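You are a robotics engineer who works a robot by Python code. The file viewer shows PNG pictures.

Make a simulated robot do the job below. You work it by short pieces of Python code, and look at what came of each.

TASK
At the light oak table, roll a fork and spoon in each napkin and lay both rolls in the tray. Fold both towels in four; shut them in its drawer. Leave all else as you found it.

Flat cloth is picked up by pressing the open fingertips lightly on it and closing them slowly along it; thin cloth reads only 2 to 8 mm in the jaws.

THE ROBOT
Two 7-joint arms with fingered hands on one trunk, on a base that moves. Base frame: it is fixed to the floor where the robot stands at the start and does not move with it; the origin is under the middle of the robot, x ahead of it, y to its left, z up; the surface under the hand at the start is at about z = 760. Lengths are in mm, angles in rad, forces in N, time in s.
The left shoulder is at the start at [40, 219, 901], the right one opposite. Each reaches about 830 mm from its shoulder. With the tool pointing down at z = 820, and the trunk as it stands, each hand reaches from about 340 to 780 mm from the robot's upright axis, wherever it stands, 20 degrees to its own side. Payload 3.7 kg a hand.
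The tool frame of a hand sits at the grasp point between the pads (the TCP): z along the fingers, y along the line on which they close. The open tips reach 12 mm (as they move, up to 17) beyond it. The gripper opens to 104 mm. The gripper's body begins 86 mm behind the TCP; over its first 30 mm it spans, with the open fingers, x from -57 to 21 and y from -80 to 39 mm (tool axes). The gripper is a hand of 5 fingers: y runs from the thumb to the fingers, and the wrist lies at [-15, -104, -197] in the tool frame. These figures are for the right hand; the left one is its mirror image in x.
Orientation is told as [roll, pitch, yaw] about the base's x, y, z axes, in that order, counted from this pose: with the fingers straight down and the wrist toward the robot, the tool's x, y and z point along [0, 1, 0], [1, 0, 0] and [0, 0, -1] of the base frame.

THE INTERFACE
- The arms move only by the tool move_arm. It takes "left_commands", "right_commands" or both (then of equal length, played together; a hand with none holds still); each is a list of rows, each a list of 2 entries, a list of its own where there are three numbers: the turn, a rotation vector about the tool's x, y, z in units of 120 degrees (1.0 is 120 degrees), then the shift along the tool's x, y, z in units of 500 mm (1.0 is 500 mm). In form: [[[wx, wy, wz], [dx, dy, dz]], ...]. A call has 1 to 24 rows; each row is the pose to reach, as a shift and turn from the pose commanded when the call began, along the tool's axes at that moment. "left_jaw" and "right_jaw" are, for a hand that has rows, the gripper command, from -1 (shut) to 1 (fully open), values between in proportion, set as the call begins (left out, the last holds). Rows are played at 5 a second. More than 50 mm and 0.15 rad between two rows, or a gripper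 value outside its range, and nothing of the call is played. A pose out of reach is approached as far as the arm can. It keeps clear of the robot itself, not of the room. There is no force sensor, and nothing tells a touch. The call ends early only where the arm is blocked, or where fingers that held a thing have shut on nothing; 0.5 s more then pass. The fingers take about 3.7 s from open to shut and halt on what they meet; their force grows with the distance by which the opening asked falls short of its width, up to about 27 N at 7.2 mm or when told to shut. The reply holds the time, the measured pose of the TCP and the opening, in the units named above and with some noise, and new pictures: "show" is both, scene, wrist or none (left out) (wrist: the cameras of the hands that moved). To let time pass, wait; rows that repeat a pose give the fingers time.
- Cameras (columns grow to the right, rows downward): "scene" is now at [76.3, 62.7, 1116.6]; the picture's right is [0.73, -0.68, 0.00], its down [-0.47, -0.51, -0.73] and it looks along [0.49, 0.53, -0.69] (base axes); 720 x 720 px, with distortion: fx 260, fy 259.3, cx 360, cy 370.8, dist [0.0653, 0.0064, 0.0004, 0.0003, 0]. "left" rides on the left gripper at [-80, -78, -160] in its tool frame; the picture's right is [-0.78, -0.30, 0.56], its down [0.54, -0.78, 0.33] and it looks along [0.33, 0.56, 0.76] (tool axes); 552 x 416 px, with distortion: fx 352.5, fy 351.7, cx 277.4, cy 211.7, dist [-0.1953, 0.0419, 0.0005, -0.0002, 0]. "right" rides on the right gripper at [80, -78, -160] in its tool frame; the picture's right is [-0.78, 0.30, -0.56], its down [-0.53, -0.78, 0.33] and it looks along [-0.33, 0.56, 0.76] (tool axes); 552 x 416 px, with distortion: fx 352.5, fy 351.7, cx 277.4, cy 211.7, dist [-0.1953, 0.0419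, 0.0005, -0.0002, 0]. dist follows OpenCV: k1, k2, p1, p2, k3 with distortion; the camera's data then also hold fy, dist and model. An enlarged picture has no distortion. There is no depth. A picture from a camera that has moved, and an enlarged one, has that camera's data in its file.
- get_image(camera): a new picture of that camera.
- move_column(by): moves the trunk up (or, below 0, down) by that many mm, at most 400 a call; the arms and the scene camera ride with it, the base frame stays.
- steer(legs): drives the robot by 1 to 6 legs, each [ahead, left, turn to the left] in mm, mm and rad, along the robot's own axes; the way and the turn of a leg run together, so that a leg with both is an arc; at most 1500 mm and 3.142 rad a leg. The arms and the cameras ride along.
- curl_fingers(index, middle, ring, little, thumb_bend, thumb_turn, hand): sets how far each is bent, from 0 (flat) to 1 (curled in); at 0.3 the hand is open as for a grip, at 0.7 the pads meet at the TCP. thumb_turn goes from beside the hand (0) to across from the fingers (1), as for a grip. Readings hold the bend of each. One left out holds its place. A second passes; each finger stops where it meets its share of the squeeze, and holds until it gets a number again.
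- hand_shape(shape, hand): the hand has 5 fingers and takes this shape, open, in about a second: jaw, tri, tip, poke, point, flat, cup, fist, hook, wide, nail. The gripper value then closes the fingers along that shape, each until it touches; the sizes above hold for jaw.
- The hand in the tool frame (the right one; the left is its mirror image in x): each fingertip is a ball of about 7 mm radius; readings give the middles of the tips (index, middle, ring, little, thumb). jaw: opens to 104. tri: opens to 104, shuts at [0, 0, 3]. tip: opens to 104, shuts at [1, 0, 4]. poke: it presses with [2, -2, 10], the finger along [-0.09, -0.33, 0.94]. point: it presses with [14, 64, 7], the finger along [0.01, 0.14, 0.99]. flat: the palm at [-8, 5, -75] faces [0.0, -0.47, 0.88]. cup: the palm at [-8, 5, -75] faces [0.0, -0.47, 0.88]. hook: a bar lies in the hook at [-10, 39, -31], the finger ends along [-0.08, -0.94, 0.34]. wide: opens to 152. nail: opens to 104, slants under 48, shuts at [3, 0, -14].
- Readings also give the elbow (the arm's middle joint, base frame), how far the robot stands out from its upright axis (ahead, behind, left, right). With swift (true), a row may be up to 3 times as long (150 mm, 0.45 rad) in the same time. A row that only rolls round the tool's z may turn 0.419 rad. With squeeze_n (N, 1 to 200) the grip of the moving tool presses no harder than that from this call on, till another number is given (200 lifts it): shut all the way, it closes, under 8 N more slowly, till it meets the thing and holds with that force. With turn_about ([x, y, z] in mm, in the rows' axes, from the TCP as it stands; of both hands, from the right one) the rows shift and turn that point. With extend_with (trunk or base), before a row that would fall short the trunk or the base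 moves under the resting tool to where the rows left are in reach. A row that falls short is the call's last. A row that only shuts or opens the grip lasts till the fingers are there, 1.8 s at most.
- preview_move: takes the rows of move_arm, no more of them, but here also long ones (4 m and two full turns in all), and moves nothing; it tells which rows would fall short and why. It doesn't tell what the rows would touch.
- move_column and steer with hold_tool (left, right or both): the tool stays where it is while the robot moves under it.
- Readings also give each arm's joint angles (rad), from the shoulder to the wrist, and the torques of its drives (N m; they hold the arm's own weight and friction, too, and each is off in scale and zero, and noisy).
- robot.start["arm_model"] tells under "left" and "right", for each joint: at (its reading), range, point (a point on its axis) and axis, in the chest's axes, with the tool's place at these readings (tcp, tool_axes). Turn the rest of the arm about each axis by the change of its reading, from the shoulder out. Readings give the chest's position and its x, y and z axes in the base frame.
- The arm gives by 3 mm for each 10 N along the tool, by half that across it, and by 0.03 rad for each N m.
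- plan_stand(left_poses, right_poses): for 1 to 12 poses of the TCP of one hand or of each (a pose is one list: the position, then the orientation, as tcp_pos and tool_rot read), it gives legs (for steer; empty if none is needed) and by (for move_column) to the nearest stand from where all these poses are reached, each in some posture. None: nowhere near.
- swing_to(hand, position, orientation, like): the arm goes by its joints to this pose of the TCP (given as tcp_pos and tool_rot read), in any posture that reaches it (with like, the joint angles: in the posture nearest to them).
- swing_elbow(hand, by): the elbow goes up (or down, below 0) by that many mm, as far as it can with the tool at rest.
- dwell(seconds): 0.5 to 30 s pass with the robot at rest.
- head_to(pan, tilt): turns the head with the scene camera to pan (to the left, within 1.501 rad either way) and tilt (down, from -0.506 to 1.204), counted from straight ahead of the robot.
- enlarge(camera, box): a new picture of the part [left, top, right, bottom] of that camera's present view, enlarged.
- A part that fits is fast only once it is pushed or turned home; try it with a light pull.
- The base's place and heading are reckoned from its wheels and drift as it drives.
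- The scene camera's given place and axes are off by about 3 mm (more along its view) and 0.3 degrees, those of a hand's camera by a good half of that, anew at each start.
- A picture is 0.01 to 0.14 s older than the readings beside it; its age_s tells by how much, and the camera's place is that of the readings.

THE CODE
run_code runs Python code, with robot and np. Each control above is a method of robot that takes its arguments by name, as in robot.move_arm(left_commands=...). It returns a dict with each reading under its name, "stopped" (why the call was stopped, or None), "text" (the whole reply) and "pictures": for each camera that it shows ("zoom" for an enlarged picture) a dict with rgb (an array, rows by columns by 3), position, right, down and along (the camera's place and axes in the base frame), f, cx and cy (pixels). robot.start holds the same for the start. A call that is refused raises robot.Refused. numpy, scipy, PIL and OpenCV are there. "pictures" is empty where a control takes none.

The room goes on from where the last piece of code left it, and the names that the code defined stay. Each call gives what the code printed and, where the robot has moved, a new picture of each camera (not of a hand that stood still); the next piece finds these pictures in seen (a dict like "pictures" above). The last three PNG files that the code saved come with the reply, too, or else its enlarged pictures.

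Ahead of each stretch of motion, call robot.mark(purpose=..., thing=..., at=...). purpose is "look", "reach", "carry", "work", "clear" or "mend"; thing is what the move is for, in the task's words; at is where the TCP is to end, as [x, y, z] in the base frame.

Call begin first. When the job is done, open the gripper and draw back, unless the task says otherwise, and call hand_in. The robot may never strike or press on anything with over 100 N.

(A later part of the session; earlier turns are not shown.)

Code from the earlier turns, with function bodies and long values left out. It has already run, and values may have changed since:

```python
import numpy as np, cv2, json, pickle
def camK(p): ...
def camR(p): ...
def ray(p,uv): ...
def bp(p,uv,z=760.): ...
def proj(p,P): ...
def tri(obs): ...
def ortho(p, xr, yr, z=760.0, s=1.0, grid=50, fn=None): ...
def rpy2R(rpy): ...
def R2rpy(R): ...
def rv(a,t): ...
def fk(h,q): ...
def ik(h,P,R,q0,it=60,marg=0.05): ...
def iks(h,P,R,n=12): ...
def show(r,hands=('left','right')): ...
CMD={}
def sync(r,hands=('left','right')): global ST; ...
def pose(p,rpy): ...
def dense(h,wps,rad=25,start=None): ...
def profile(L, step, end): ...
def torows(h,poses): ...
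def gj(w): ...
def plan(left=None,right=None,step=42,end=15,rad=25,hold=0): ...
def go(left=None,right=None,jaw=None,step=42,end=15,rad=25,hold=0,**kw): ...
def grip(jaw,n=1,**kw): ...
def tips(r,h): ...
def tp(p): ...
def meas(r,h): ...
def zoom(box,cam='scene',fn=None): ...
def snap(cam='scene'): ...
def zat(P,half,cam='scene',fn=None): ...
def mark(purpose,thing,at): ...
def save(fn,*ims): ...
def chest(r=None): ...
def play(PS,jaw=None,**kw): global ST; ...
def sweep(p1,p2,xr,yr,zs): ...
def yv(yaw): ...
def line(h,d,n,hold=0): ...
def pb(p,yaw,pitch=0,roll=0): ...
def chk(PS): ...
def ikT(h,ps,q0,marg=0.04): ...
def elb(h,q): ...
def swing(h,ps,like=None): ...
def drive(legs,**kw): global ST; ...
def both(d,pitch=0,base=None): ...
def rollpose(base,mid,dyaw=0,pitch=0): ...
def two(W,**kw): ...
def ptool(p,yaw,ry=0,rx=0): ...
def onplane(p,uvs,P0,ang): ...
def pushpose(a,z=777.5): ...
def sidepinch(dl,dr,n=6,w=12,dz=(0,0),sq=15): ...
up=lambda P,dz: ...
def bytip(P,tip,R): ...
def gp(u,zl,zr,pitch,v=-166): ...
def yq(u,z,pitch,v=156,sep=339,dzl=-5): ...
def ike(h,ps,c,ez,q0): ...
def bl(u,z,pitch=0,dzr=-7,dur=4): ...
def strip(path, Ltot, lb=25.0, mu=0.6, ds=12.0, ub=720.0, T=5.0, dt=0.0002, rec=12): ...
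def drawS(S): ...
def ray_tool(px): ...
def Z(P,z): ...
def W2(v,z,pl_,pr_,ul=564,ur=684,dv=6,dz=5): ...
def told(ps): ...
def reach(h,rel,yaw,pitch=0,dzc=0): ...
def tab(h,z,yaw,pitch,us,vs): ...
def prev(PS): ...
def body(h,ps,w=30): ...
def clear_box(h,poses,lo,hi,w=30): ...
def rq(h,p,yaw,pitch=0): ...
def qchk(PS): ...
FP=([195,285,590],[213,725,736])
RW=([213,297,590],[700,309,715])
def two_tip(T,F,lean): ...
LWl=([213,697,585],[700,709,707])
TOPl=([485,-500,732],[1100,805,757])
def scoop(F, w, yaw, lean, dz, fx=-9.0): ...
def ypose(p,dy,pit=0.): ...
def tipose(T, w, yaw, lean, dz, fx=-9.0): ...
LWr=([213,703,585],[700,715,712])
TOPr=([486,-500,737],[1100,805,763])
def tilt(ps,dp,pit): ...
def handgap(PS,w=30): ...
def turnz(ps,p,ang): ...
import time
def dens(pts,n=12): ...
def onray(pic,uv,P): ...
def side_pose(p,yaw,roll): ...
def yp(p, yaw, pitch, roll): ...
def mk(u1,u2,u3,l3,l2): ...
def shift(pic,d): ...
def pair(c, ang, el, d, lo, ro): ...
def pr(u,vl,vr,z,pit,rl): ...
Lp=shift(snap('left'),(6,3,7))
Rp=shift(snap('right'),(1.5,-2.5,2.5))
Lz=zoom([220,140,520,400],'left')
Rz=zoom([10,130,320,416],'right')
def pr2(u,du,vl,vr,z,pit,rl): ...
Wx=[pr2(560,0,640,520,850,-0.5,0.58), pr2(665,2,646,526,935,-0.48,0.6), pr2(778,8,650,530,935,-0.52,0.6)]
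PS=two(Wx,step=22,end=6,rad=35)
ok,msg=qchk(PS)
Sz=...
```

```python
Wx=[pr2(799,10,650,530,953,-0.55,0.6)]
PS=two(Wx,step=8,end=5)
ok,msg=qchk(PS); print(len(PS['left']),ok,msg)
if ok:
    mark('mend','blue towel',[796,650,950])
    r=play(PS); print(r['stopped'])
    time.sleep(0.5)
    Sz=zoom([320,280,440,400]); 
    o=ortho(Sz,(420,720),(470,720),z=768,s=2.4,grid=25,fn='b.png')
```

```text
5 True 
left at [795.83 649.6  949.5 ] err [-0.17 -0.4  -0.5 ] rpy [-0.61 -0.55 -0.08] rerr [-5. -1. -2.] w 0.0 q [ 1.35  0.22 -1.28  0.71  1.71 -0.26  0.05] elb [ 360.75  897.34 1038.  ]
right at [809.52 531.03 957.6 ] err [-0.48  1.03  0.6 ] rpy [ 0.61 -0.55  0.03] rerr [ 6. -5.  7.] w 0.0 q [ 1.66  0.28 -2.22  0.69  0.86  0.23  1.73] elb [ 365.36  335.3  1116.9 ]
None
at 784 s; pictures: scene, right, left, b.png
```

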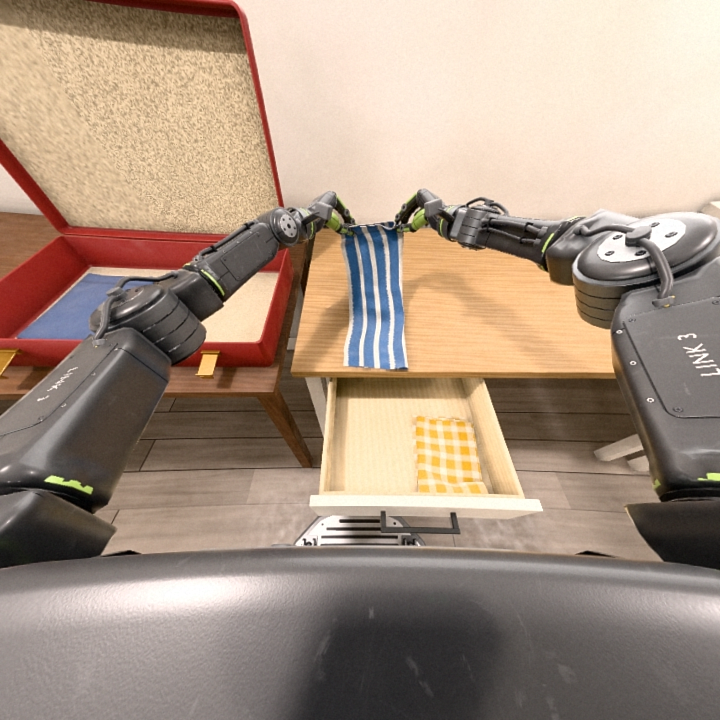

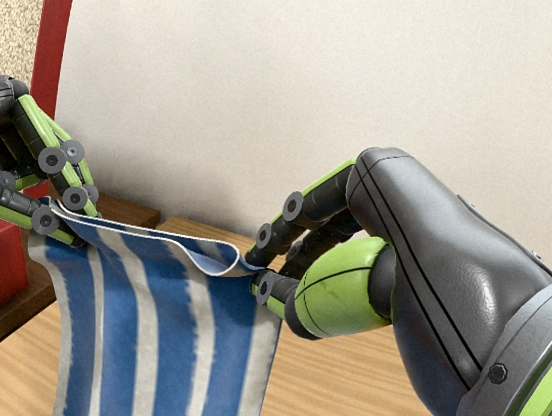

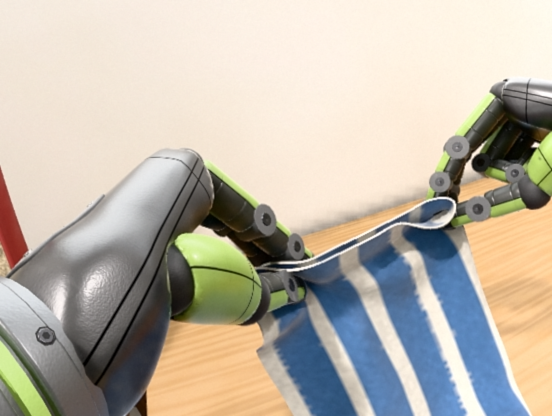

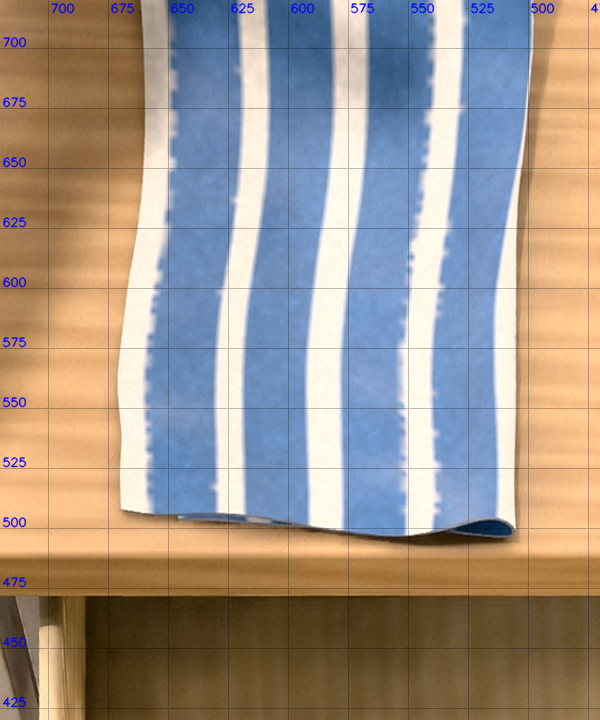

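```python
def pr3(ul,ur,vl,vr,z,pit,rl):
    return {'left':yp([ul,vl,z-3],-0.08,pit,-rl),'right':yp([ur,vr,z+4],0.03,pit,rl)}
Wx=[pr3(722,730,644,524,958,-0.5,0.6), pr3(630,634,639,519,870,-0.5,0.58), pr3(541,542,636,516,790,-0.5,0.55), pr3(535,536,636,516,778,-0.5,0.55)]
PS=two(Wx,step=20,end=5,rad=15)
ok,msg=qchk(PS); print(len(PS['left']),ok,msg,handgap(PS,w=0))
if ok:
    mark('work','blue towel',[535,636,775])
    r=play(PS); print(r['stopped'])
    print(tips(r,'left')[[0,1,4]]); print(tips(r,'right')[[0,1,4]])
    Sz=zoom([320,280,440,400]); 
    o=ortho(Sz,(440,760),(470,720),z=770,s=2.2,grid=25,fn='b.png')
```

```text
20 True  86
left at [534.7  636.11 778.  ] err [-0.3   0.11  3.  ] rpy [-0.56 -0.51 -0.08] rerr [ -5. -10.  -3.] w 0.0 q [ 0.5   0.55 -0.99  1.83 -0.12 -0.56  1.38] elb [195.36 998.61 861.9 ]
right at [534.7  515.73 784.6 ] err [-1.3  -0.27  2.6 ] rpy [ 0.56 -0.51  0.03] rerr [  7. -10.   5.] w 0.0 q [ 0.6   0.89 -1.13  1.9  -0.28 -0.46  1.8 ] elb [184.98 171.77 929.9 ]
None
[[534.32 624.81 781.34]
 [543.8  638.59 772.59]
 [530.6  635.82 771.32]]
[[539.06 526.27 789.12]
 [540.84 508.39 777.93]
 [529.18 518.36 781.4 ]]
at 789 s; pictures: scene, right, left, b.png
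```

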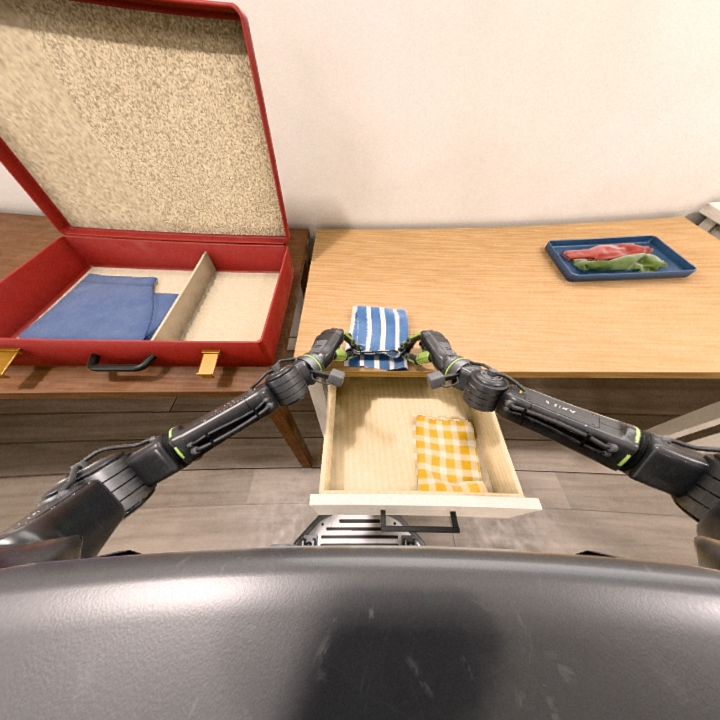

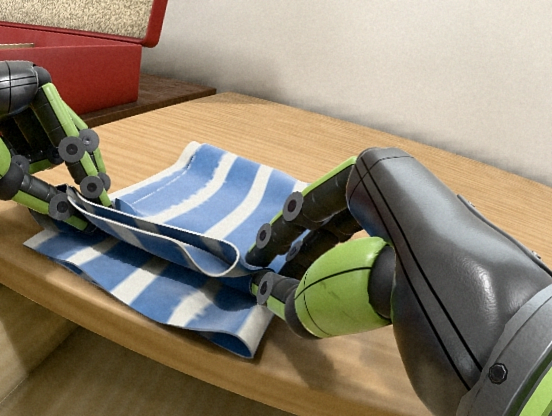

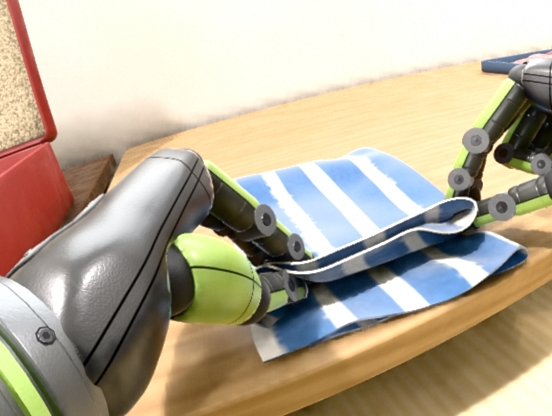

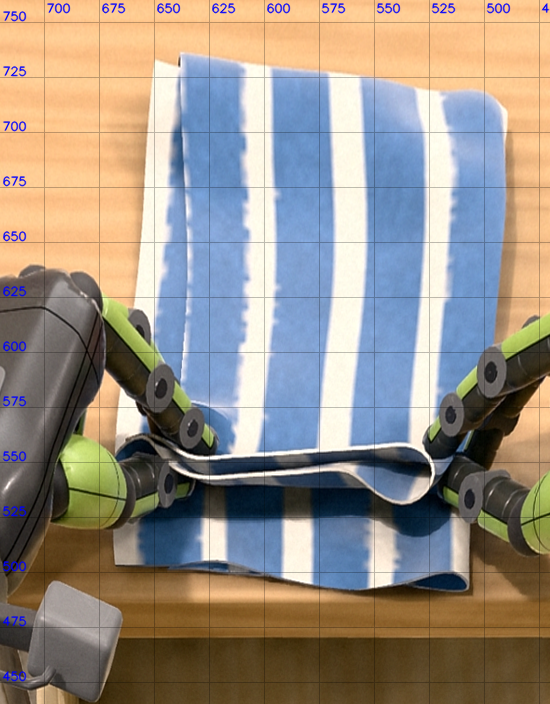

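```python
Wx=[pr3(493,501,636,517,777.3,-0.5,0.52)]
PS=two(Wx,step=7,end=4)
ok,msg=qchk(PS); print(len(PS['left']),ok,msg)
if ok:
    mark('work','blue towel',[493,636,774])
    r=play(PS); print(r['stopped'])
    print(tips(r,'left')[[0,1,4]]); print(tips(r,'right')[[0,1,4]])
    Sz=zoom([320,280,440,400]); 
    o=ortho(Sz,(440,760),(470,720),z=770,s=2.2,grid=25,fn='b.png')
```

```text
8 True 
left at [492.84 635.75 777.8 ] err [-0.16 -0.25  3.5 ] rpy [-0.53 -0.52 -0.08] rerr [-11. -16.  -4.] w 0.0 q [ 0.38  0.57 -0.96  1.97 -0.21 -0.65  1.38] elb [ 165.57 1003.62  849.  ]
right at [499.88 516.6  784.  ] err [-1.12 -0.4   2.7 ] rpy [ 0.53 -0.51  0.03] rerr [  6. -10.   4.] w 0.0 q [ 0.51  0.93 -1.11  2.03 -0.33 -0.56  1.79] elb [165.34 163.53 927.9 ]
None
[[492.59 624.37 780.91]
 [501.95 638.47 772.52]
 [488.81 635.54 771.08]]
[[504.4  527.19 788.24]
 [505.91 508.99 777.53]
 [494.41 519.22 780.73]]
at 791 s; pictures: scene, right, left, b.png
```

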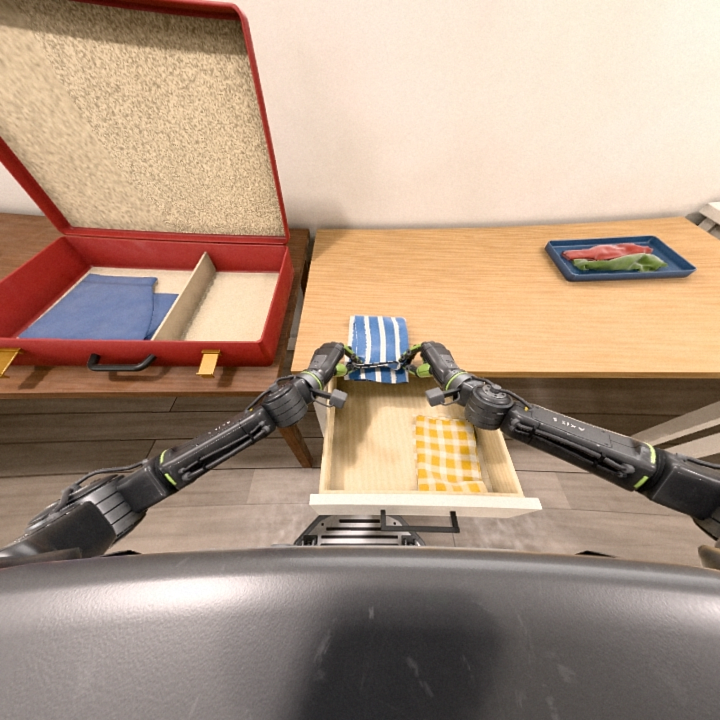

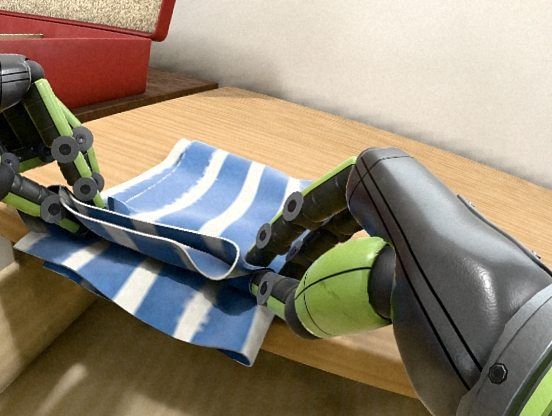

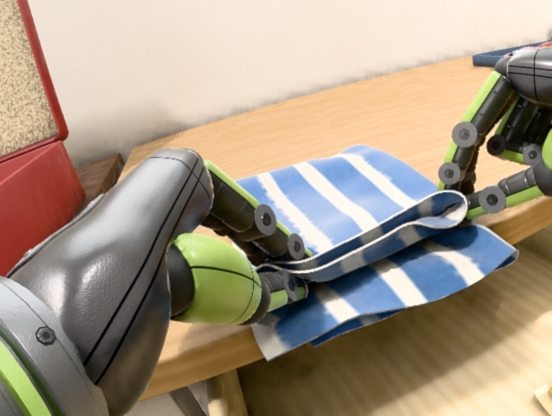

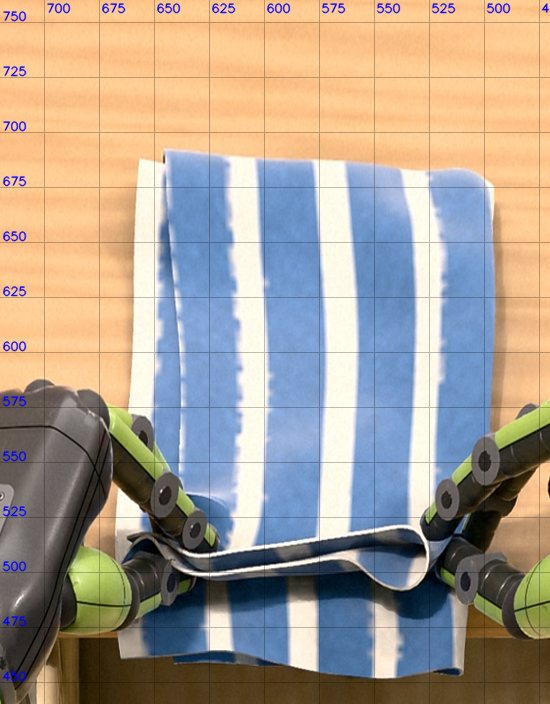

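```python
mark('work','blue towel',[480,636,781])
Wx=[pr3(492,500,636,517,784,-0.5,0.52), pr3(480,488,636,517,784,-0.55,0.52)]
PS=two(Wx,step=6,end=4,rad=3)
r=play(PS); print(r['stopped'])
mark('clear','blue towel',[400,790,860])
a=CMD['left']; b=CMD['right']
PS={'left':[(a[0]+np.array([-1.,1.,1.])*i,a[1]) for i in (1,2,3,4)],'right':[(b[0]+np.array([-1.,-1.,1.])*i,b[1]) for i in (1,2,3,4)]}
r=play(PS,jaw={'left':24,'right':26}); print(r['stopped'])
a=CMD['left']; b=CMD['right']
Wx=[{'left':(a[0]+np.array([-20,22,24]),a[1]),'right':(b[0]+np.array([-18,-22,24]),b[1])},
    {'left':yp([425,715,845],-0.2,-0.3,-0.3),'right':yp([440,480,840],0.0,-0.5,0.3)},
    {'left':pb([400,790,860],-0.35,0),'right':yp([425,500,845],0.0,-0.5,0.15)}]
PS=two(Wx,step=24,end=10)
ok,msg=qchk(PS); print(len(PS['left']),ok,msg,handgap(PS))
if ok:
    r=play(PS); print(r['stopped'])
    Sz=zoom([320,280,440,400]); save('a.png',Sz['rgb'])
    o=ortho(Sz,(430,750),(470,720),z=770,s=2.2,grid=25,fn='b.png')
```

```text
left at [478.74 636.02 780.8 ] err [-1.26  0.02 -0.2 ] rpy [-0.52 -0.55 -0.08] rerr [-2. -2. -5.] w 0.0 q [ 0.33  0.58 -0.95  2.01 -0.29 -0.65  1.4 ] elb [ 151.94 1006.55  846.1 ]
right at [486.23 516.5  789.  ] err [-1.77 -0.5   1.  ] rpy [ 0.52 -0.55  0.04] rerr [ 3. -5. 10.] w 0.0 q [ 0.44  0.94 -1.07  2.08 -0.44 -0.56  1.83] elb [150.88 160.52 924.  ]
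None
left at [474.02 641.23 783.6 ] err [-1.98  1.23 -1.4 ] rpy [-0.52 -0.55 -0.08] rerr [-0. -2. -4.] w 25.8 q [ 0.32  0.6  -0.95  2.04 -0.29 -0.66  1.4 ] elb [ 148.71 1012.25  848.1 ]
right at [483.93 512.38 792.2 ] err [-0.07 -0.62  0.2 ] rpy [ 0.52 -0.55  0.03] rerr [ 2. -3.  4.] w 29.4 q [ 0.46  0.97 -1.09  2.09 -0.45 -0.58  1.85] elb [151.22 156.53 930.9 ]
None
13 True  103
left at [398.95 790.77 858.2 ] err [-1.05  0.77 -1.8 ] rpy [-0.01 -0.   -0.35] rerr [-5. -0. -1.] w 25.8 q [ 0.87  1.02 -0.99  2.41  0.81 -1.38  0.89] elb [ 197.35 1107.3   994.9 ]
right at [424.5  499.85 844.9 ] err [-0.5  -0.15 -0.1 ] rpy [ 0.15 -0.5   0.  ] rerr [ 4. -3.  5.] w 29.4 q [ 0.58  0.91 -1.2   2.49 -0.24 -1.37  1.45] elb [178.27 168.57 931.  ]
None
at 798 s; pictures: scene, right, left, a.png, b.png
```

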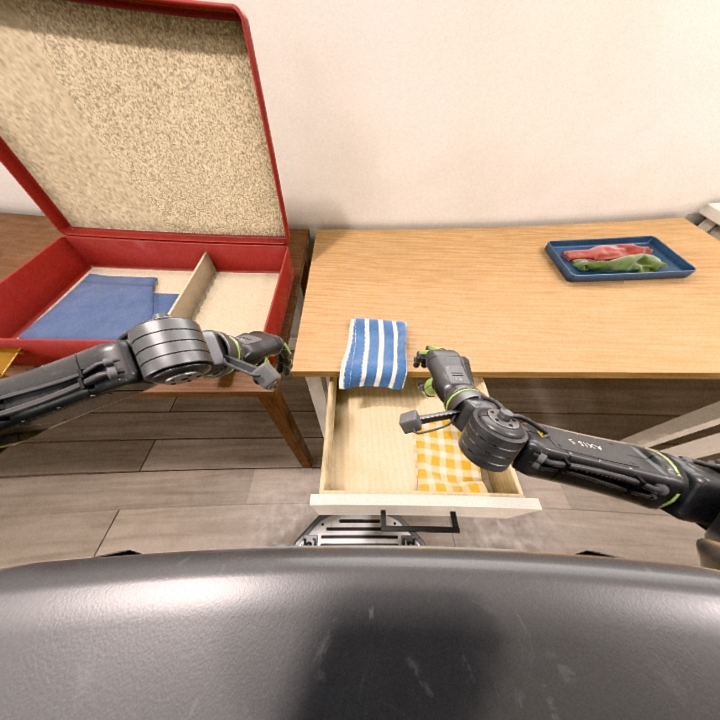

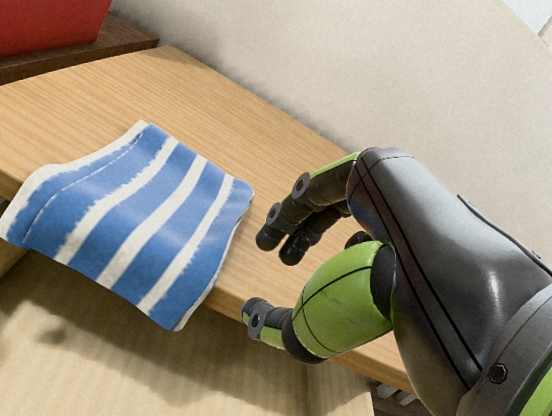

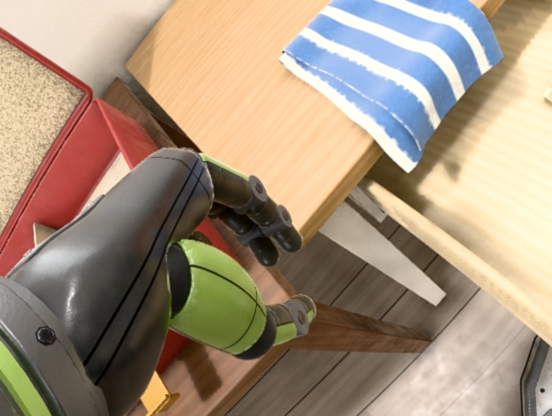

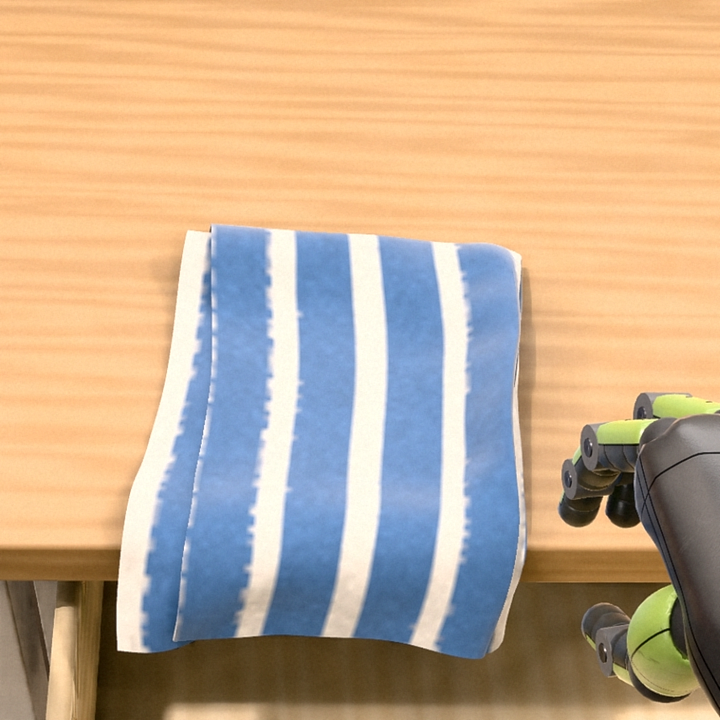

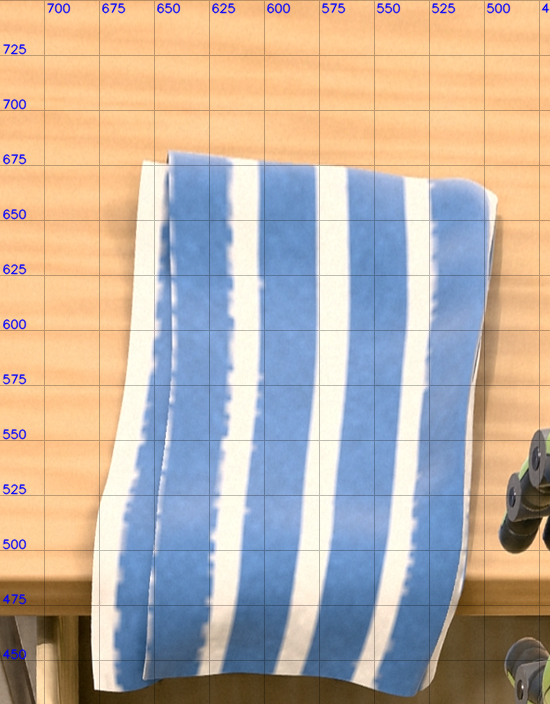

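```python
Lz=zoom([350,30,530,180],'left'); Rz=zoom([0,150,270,350],'right')
save('a.png',Lz['rgb']); save('b.png',Rz['rgb'])
Lp=shift(snap('left'),(6,3,7)); Rp=shift(snap('right'),(1.5,-2.5,2.5))
for nm,obs in [('c3',[(Sz,(175,641)),(Lp,(421,155)),(Rp,(22,246))]),('right corner',[(Sz,(487,658)),(Lp,(502,57)),(Rp,(175,330))]),('mid',[(Sz,(338,638)),(Lp,(462,95)),(Rp,(103,286))]),('c2',[(Sz,(118,652)),(Lp,(408,172))])]:
    P,e=tri(obs); print(nm,P.round(0),np.round(e,1))
```

```text
c3 [465. 657. 729.] [2.  3.2 1.2]
right corner [465. 520. 721.] [1.2 3.2 4.4]
mid [467. 586. 731.] [0.4 1.4 1.4]
c2 [458. 680. 734.] [0. 0.]
at 798 s; pictures: a.png, b.png
```

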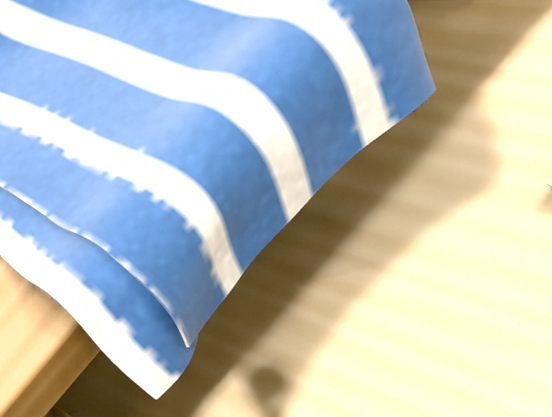

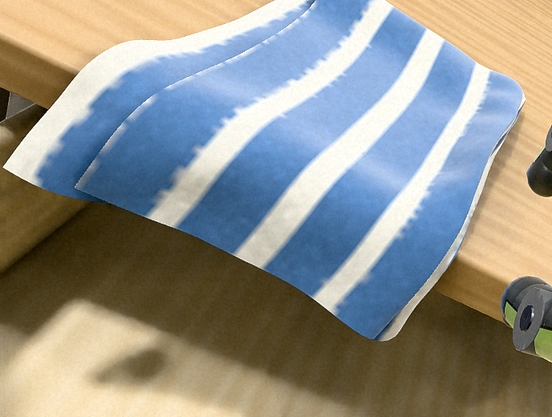

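```python
def thumbpose(T,w,pit,yaw=-0.05):
    R=yp([0,0,0],yaw,pit,0)[1]
    return (np.array(T,float)-R@np.array([0,-(w/2+8),2.6]),R)
pre=thumbpose([443,591,714],86,-0.85)
print(pre[0])
mid=thumbpose([420,575,775],70,-0.72)
PS=plan(right=[mid,pre],step=22,end=8)
n=len(PS['right'])
ok,msg=qchk(PS); print(n,ok,msg,handgap({'left':[CMD['left']]*n,'right':PS['right']},w=86))
for nm,B in [('TOPr',TOPr),('FP',FP),('RW',RW),('LWr',LWr)]:
    print(nm, clear_box('right',PS['right'][-4:],*B,w=86))
deep=thumbpose([496,589,717],86,-0.85)
print(clear_box('right',[deep],*TOPr,w=86), qchk(plan(right=[mid,pre,deep])))
if ok:
    mark('reach','blue towel',list(pre[0]))
    r=play(PS,jaw={'right':86}); print(r['stopped']); print(tips(r,'right'))
    Rz=zoom([100,170,400,416],'right'); save('a.png',Rz['rgb'])
```

```text
[474.67 589.42 754.03]
9 True  105
TOPr {'ftip': 19, 'pip': 66, 'knuck': 88, 'curl': 57, 'ttip': 41, 'tbase': 81, 'wrist': 182, 'cam': 153}
FP {'ftip': 289, 'pip': 288, 'knuck': 228, 'curl': 205, 'ttip': 206, 'tbase': 129, 'wrist': 33, 'cam': 84}
RW {'ftip': 272, 'pip': 288, 'knuck': 258, 'curl': 246, 'ttip': 267, 'tbase': 270, 'wrist': 241, 'cam': 349}
LWr {'ftip': 124, 'pip': 155, 'knuck': 154, 'curl': 157, 'ttip': 105, 'tbase': 103, 'wrist': 101, 'cam': 63}
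{'ftip': 22, 'pip': 69, 'knuck': 74, 'curl': 22, 'ttip': 13, 'tbase': 28, 'wrist': 131, 'cam': 102} (True, '')
right at [475.01 588.07 754.5 ] err [ 0.34 -1.35  0.47] rpy [-0.   -0.85 -0.04] rerr [-1.  0.  6.] w 85.4 q [ 0.5   0.42 -1.45  1.86 -0.96 -1.45  1.62] elb [201.23 295.71 840.9 ]
None
[[512.04 594.81 789.6 ]
 [509.09 577.82 788.63]
 [428.55 565.61 785.53]
 [421.67 554.6  789.03]
 [444.34 589.55 714.39]]
at 801 s; pictures: scene, right, a.png
```

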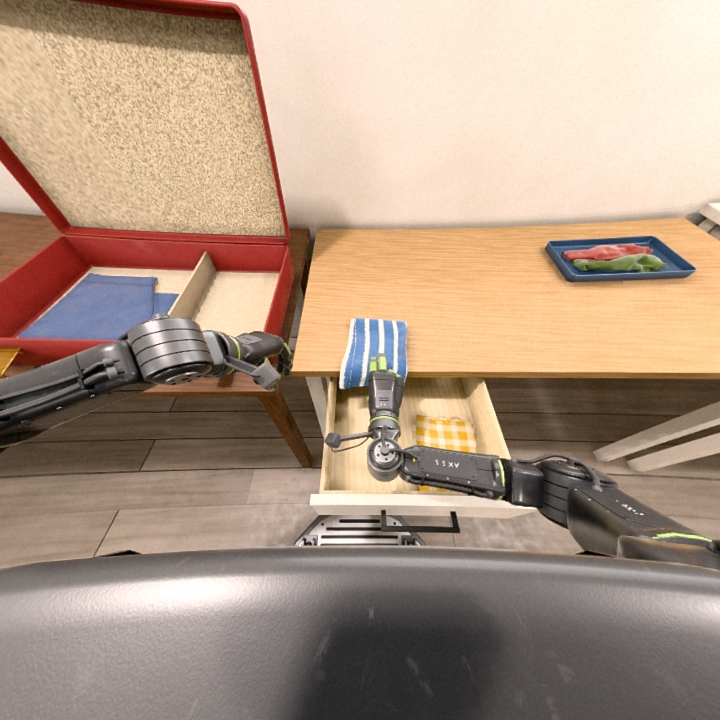

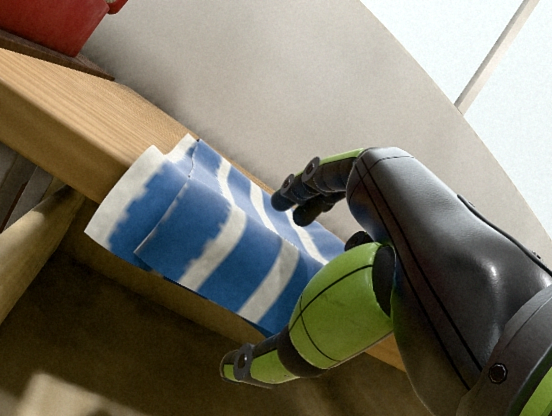

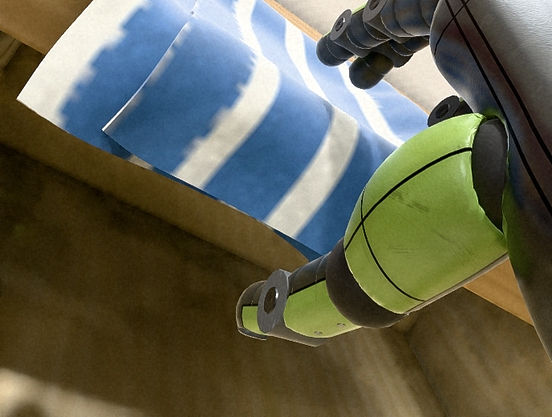

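```python
Rn_=snap('right'); R_old=shift(Rp,(-1.5,2.5,-2.5))
print('c3',tri([(R_old,(22,246)),(Rn_,(133,254))]))
print('mid',tri([(R_old,(103,286)),(Rn_,(248,318))]))
print('st8',tri([(R_old,(62,261)),(Rn_,(188,288))]))
def bpu(pic,uv,u):
    o=np.array(pic['position']); d=bp(pic,uv,z=0.0)-o
    return o+d*(u-o[0])/d[0]
print('lowest layer end', [bpu(Rz,(315,258),u).round(0) for u in (465,472,480)])
print('table lower edge', [bpu(Rn_,p,485.5).round(0) for p in [(30,158),(95,203),(395,365)]])
print('rail lower edge', [[bpu(Rz,p,u).round(0) for u in (500,515,530)] for p in [(30,158),(230,255)]])
z5=zoom([30,170,290,370],'right'); save('a.png',(np.clip(z5['rgb'].astype(float)*1.8,0,255)).astype(np.uint8))
```

```text
c3 (array([458.74, 657.2 , 735.  ]), [1.2395174731588678, 1.2395174731587628])
mid (array([465.87, 587.89, 730.96]), [0.5967563102887424, 0.5967563102887742])
st8 (array([467.71, 625.28, 730.54]), [0.45343519154104994, 0.4534351915411892])
lowest layer end [array([465., 571., 728.]), array([472., 566., 725.]), array([480., 561., 721.])]
table lower edge [array([486., 724., 740.]), array([486., 685., 738.]), array([486., 449., 739.])]
rail lower edge [[array([500., 669., 697.]), array([515., 668., 689.]), array([530., 667., 681.])], [array([500., 582., 696.]), array([515., 574., 688.]), array([530., 567., 679.])]]
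at 801 s; pictures: a.png
```

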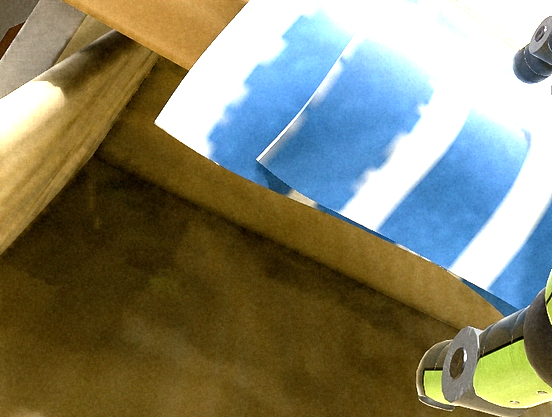

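```python
pit=-0.85
rows=[thumbpose(T,w,pit) for T,w in [([448,591,710],91),([458,591,708],96),([472,590,708],96),([485,589,708],96),([494,589,709],96)]]
rows2=[thumbpose(T,w,pit) for T,w in [([493,589,714],93),([490,589,720],88),([485,589,727],82),([479,590,735],77),([474,590,744],71),([470,590,753],66),([468,590,761],60),([468,590,765],56),([468,590,765],54)]]
PS={'right':rows+rows2}
ok,msg=qchk(PS); print(ok,msg)
for nm,B in [('FP',FP),('RW',RW),('LWr',LWr)]:
    print(nm, clear_box('right',PS['right'],*B,w=80))
if ok:
    mark('reach','blue towel',list(rows2[-1][0]))
    r=play({'right':rows},jaw={'right':96}); print(r['stopped']); print(tips(r,'right')[[0,1,4]])
    Rz1=zoom([100,170,400,416],'right')
    r=play({'right':rows2},jaw={'right':54},squeeze_n=200); print(r['stopped']); print(tips(r,'right')[[0,1,4]])
    Rz=zoom([100,170,400,416],'right'); save('a.png',Rz1['rgb'],Rz['rgb'])
    Lz=zoom([330,0,552,200],'left'); save('b.png',Lz['rgb'])
```

```text
True 
FP {'ftip': 299, 'pip': 291, 'knuck': 233, 'curl': 212, 'ttip': 233, 'tbase': 135, 'wrist': 35, 'cam': 89}
RW {'ftip': 269, 'pip': 284, 'knuck': 255, 'curl': 243, 'ttip': 273, 'tbase': 269, 'wrist': 238, 'cam': 346}
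LWr {'ftip': 122, 'pip': 152, 'knuck': 153, 'curl': 156, 'ttip': 105, 'tbase': 102, 'wrist': 99, 'cam': 60}
right at [528.29 586.32 753.2 ] err [-0.68 -0.93  0.41] rpy [-0.   -0.85 -0.04] rerr [-1.  1.  8.] w 96.0 q [ 0.58  0.4  -1.41  1.73 -0.88 -1.35  1.66] elb [223.65 303.56 852.1 ]
None
[[567.27 593.46 791.5 ]
 [568.06 575.71 790.99]
 [491.48 587.99 708.62]]
right at [489.49 587.64 794.1 ] err [ 0.37 -1.3   1.09] rpy [-0.   -0.85 -0.05] rerr [-1.  0. -3.] w 52.9 q [ 0.56  0.43 -1.41  1.95 -0.88 -1.48  1.52] elb [216.25 294.81 851.1 ]
None
[[514.69 594.36 816.88]
 [514.91 577.73 817.54]
 [468.84 588.49 765.27]]
at 805 s; pictures: scene, right, a.png, b.png
```

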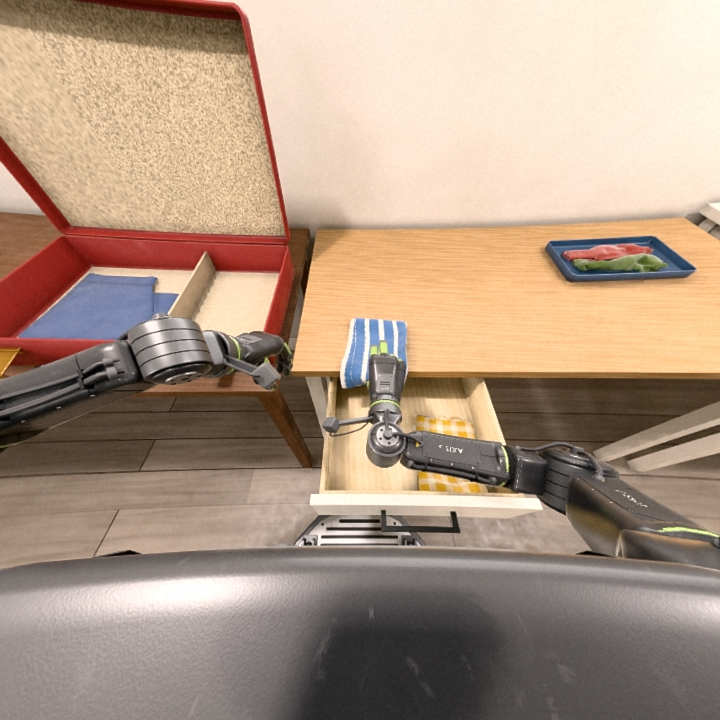

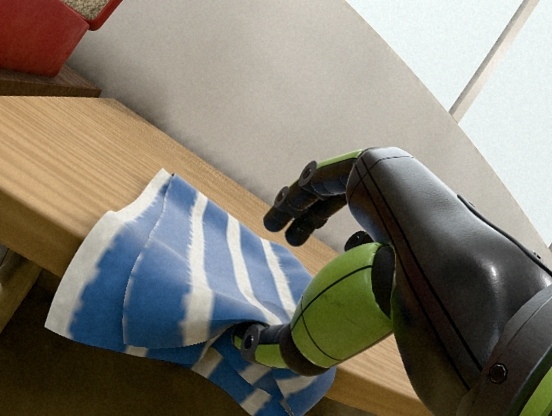

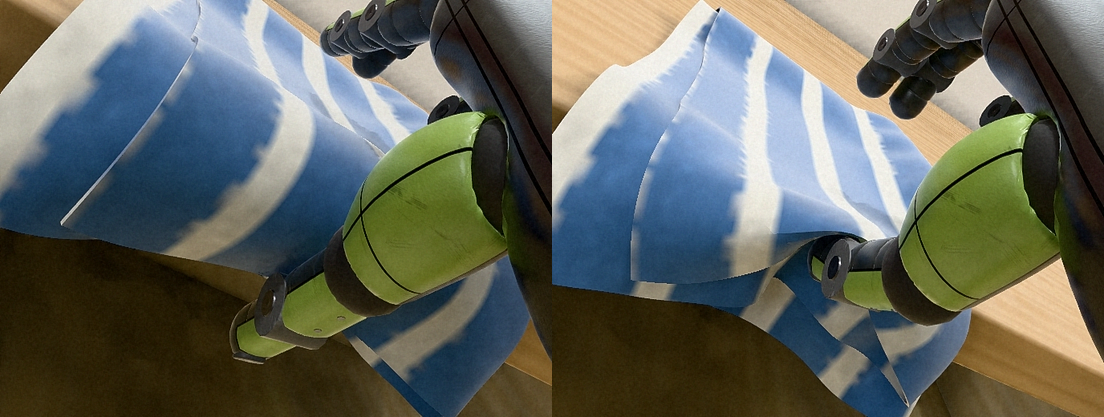

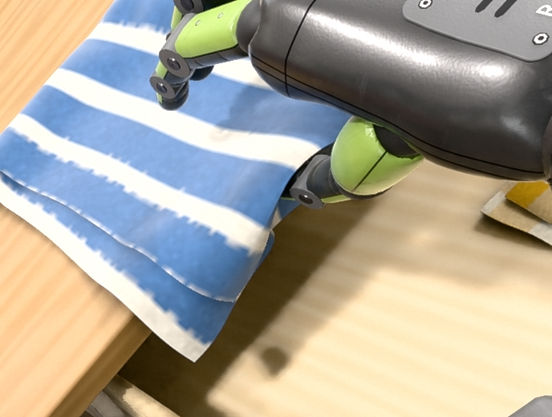

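```python
def fingerpose(F,w,pit,yaw=-0.05):
    R=yp([0,0,0],yaw,pit,0)[1]
    return (np.array(F,float)-R@np.array([-1,w/2+6.6,4.0]),R)
rows=[fingerpose(F,w,pit) for F,w in [([506,587,812],56),([499,587,802],60),([497,587,790],62),([497,587,781],62),([497,587,776],62),([497,587,773.5],62)]]
PS={'right':rows}
ok,msg=qchk(PS); print(ok,msg, clear_box('right',rows,*FP,w=62))
if ok:
    mark('mend','blue towel',list(rows[-1][0]))
    r=play(PS,jaw={'right':62}); print(r['stopped']); print(tips(r,'right')[[0,1,4]])
    Rz=zoom([60,150,400,416],'right'); save('a.png',Rz['rgb'])
    Lz=zoom([330,0,552,200],'left'); save('b.png',Lz['rgb'])
```

```text
True  {'ftip': 279, 'pip': 271, 'knuck': 221, 'curl': 199, 'ttip': 226, 'tbase': 122, 'wrist': 25, 'cam': 77}
right at [469.   588.41 748.4 ] err [-0.27 -0.98  0.51] rpy [ 0.   -0.85 -0.05] rerr [ 0.  0. -1.] w 59.9 q [ 0.49  0.42 -1.47  1.85 -0.97 -1.47  1.64] elb [198.32 297.23 839.9 ]
None
[[498.25 595.63 774.57]
 [496.25 578.01 774.07]
 [444.58 589.76 716.77]]
at 806 s; pictures: scene, right, a.png, b.png
```

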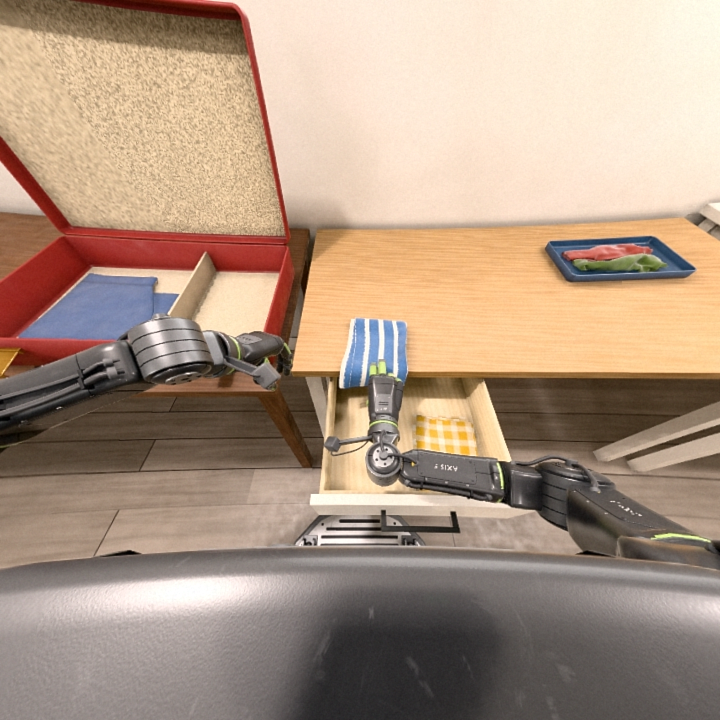

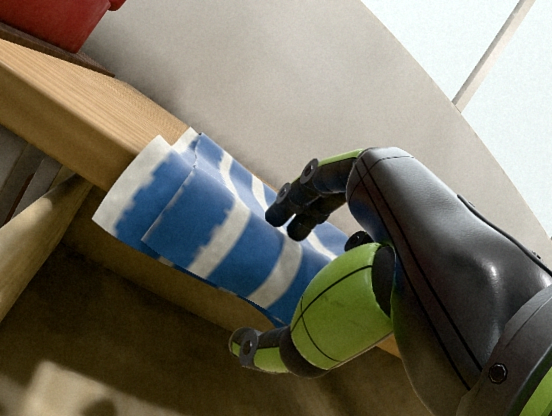

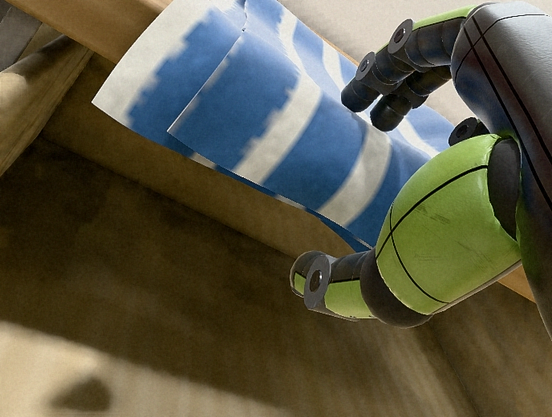

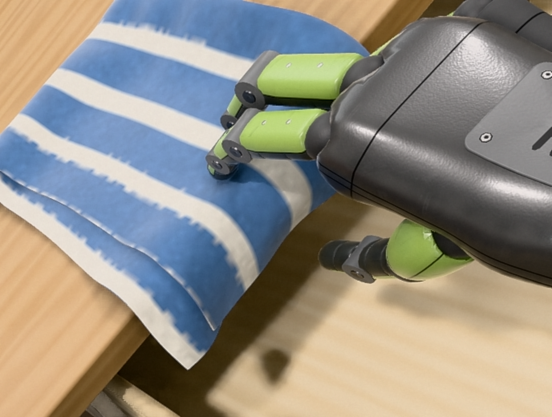

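```python
rows=[fingerpose(F,62,pit) for F in ([497,587,771.5],[497,587,769.8])]
r=play({'right':rows}); print(tips(r,'right')[[0,1,4]], r['right_bend'])
m=meas(r,'right'); ez=m[0][2]-CMD['right'][0][2]; print('ez',ez)
zc=769.8 if ez>2.0 else 768.3
rows=[fingerpose([497+u,587-0.05*u,zc],62,pit) for u in (2,6,10,14,18,21)]
r=play({'right':rows}); print(r['stopped']); print(tips(r,'right')[[0,1,4]])
Rz=zoom([40,130,400,416],'right'); save('a.png',Rz['rgb'])
Lz=zoom([290,0,552,200],'left'); save('b.png',Lz['rgb'])
Sz=zoom([320,280,440,400]); save('c.png',Sz['rgb'])
```

```text
right at [469.38 588.26 745.6 ] err [ 0.12 -1.13  1.41] rpy [-0.   -0.85 -0.05] rerr [-1. -2. -3.] w 60.2 q [ 0.49  0.41 -1.47  1.84 -0.98 -1.47  1.65] elb [198.56 298.21 839.1 ]
[[498.59 595.47 771.82]
 [496.56 577.85 771.34]
 [445.02 589.6  713.92]] [0.46, 0.46, 0.95, 0.96, 0.48, 1.0]
ez 1.4082106497351106
right at [489.52 587.14 744.7 ] err [-0.74 -1.2   2.01] rpy [-0.   -0.85 -0.05] rerr [-2. -5. -5.] w 61.9 q [ 0.51  0.41 -1.44  1.79 -0.96 -1.42  1.66] elb [204.93 300.44 841.8 ]
None
[[518.67 594.29 771.  ]
 [516.61 576.68 770.52]
 [465.26 588.52 712.95]]
at 810 s; pictures: scene, right, a.png, b.png, c.png
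```

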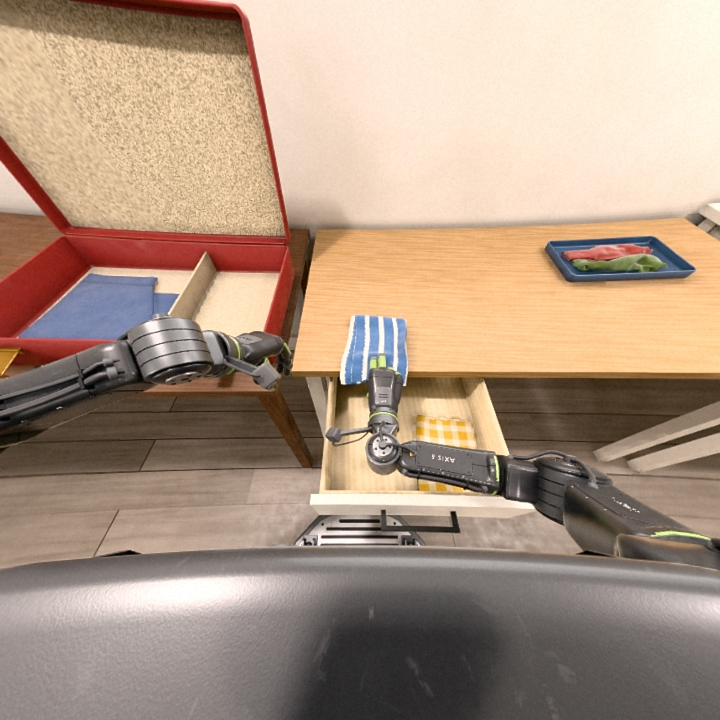

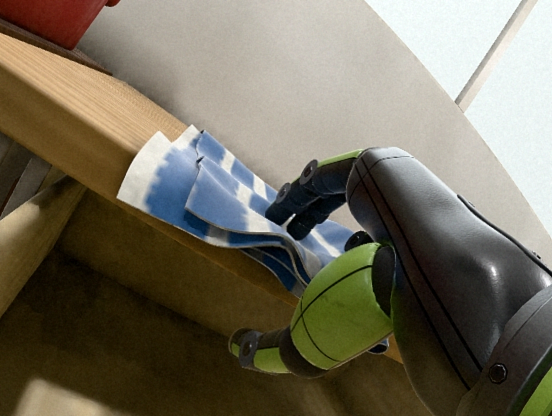

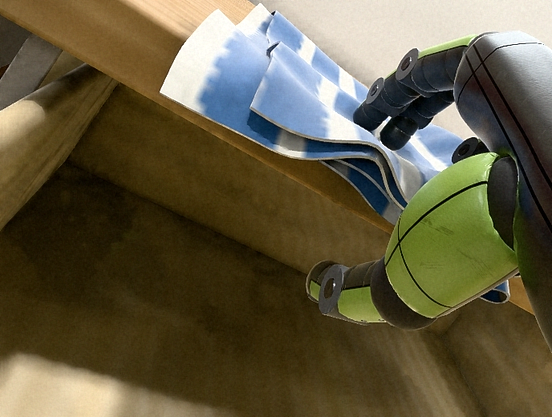

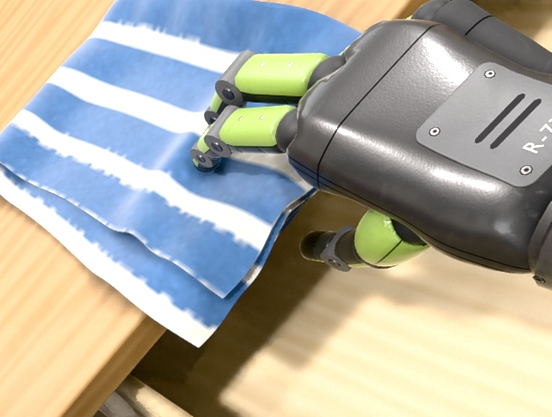

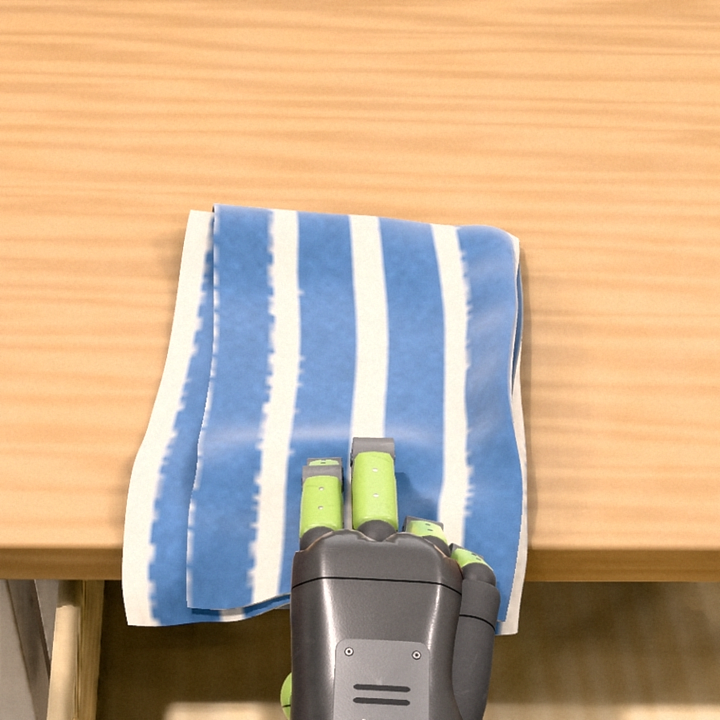

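```python
rowsA=[fingerpose([518,586,769.3],w,p_) for w,p_ in [(57,-0.79),(52,-0.73),(47,-0.67),(42,-0.61),(38,-0.56)]]
rowsB=[thumbpose(T,38,p_) for T,p_ in [([474.5,588,750],-0.57),([475,588,757],-0.6),([475.5,588,764],-0.63),([477,588,770],-0.66),([483,588,771],-0.7),([490,588,771],-0.7)]]
PS={'right':rowsA+rowsB}
ok,msg=qchk(PS); print(ok,msg,[ (p[0]+p[1]@np.array([0,-27,2.6])).round(0) for p in rowsA[-1:]])
if ok:
    mark('reach','blue towel',list(rowsB[-1][0]))
    r=play(PS,jaw={'right':38}); print(r['stopped']); print(tips(r,'right')[[0,1,4]])
    Rz=zoom([100,170,400,400],'right'); save('a.png',Rz['rgb'])
    Lz=zoom([330,0,552,200],'left'); save('b.png',Lz['rgb'])
```

```text
True  [array([473., 589., 743.])]
STOPPED stopped in row 10 (right hand): the held thing left the tool; the commanded pose is now the measured one
clock: 812.4
left_tcp_pos: [284.8, 839.2, 857.5]
left_tool_rot: [-0.005, -0.002, -0.211]
left_gripper_width: 25.8
left_shape: tri
left_bend: [0.6, 0.61, 0.95, 0.96, 0.59, 1.0]
left_fingertips: [[-9.2, 19.5, 4.4], [8.4, 18.7, 3.9], [25.9, -7.5, -54.3], [35.3, -8.4, -62.3], [0.0, -19.7, 3.5]]
left_joint angles: [0.869, 1.019, -0.988, 2.414, 0.806, -1.384, 0.894]
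left_joint torques: [6.13, 6.55, 4.5, 2.51, -0.52, 0.16, 0.11]
left_elbow: [41.0, 1123.9, 994.2]
right_tcp_pos: [414.4, 650.9, 791.0]
right_tool_rot: [-0.002, -0.689, 0.092]
right_gripper_width: 33.6
right_shape: tri
right_bend: [0.56, 0
right at [501.17 586.7  791.  ] err [0. 0. 0.] rpy [-0.   -0.69 -0.05] rerr [0. 0. 0.] w 33.6 q [ 0.61  0.43 -1.34  1.97 -0.64 -1.47  1.44] elb [230.59 294.81 861.  ]
stopped in row 10 (right hand): the held thing left the tool; the commanded pose is now the measured one
[[524.01 594.01 804.16]
 [523.53 577.11 804.22]
 [483.15 586.66 771.64]]
at 812 s; pictures: scene, right, a.png, b.png
```

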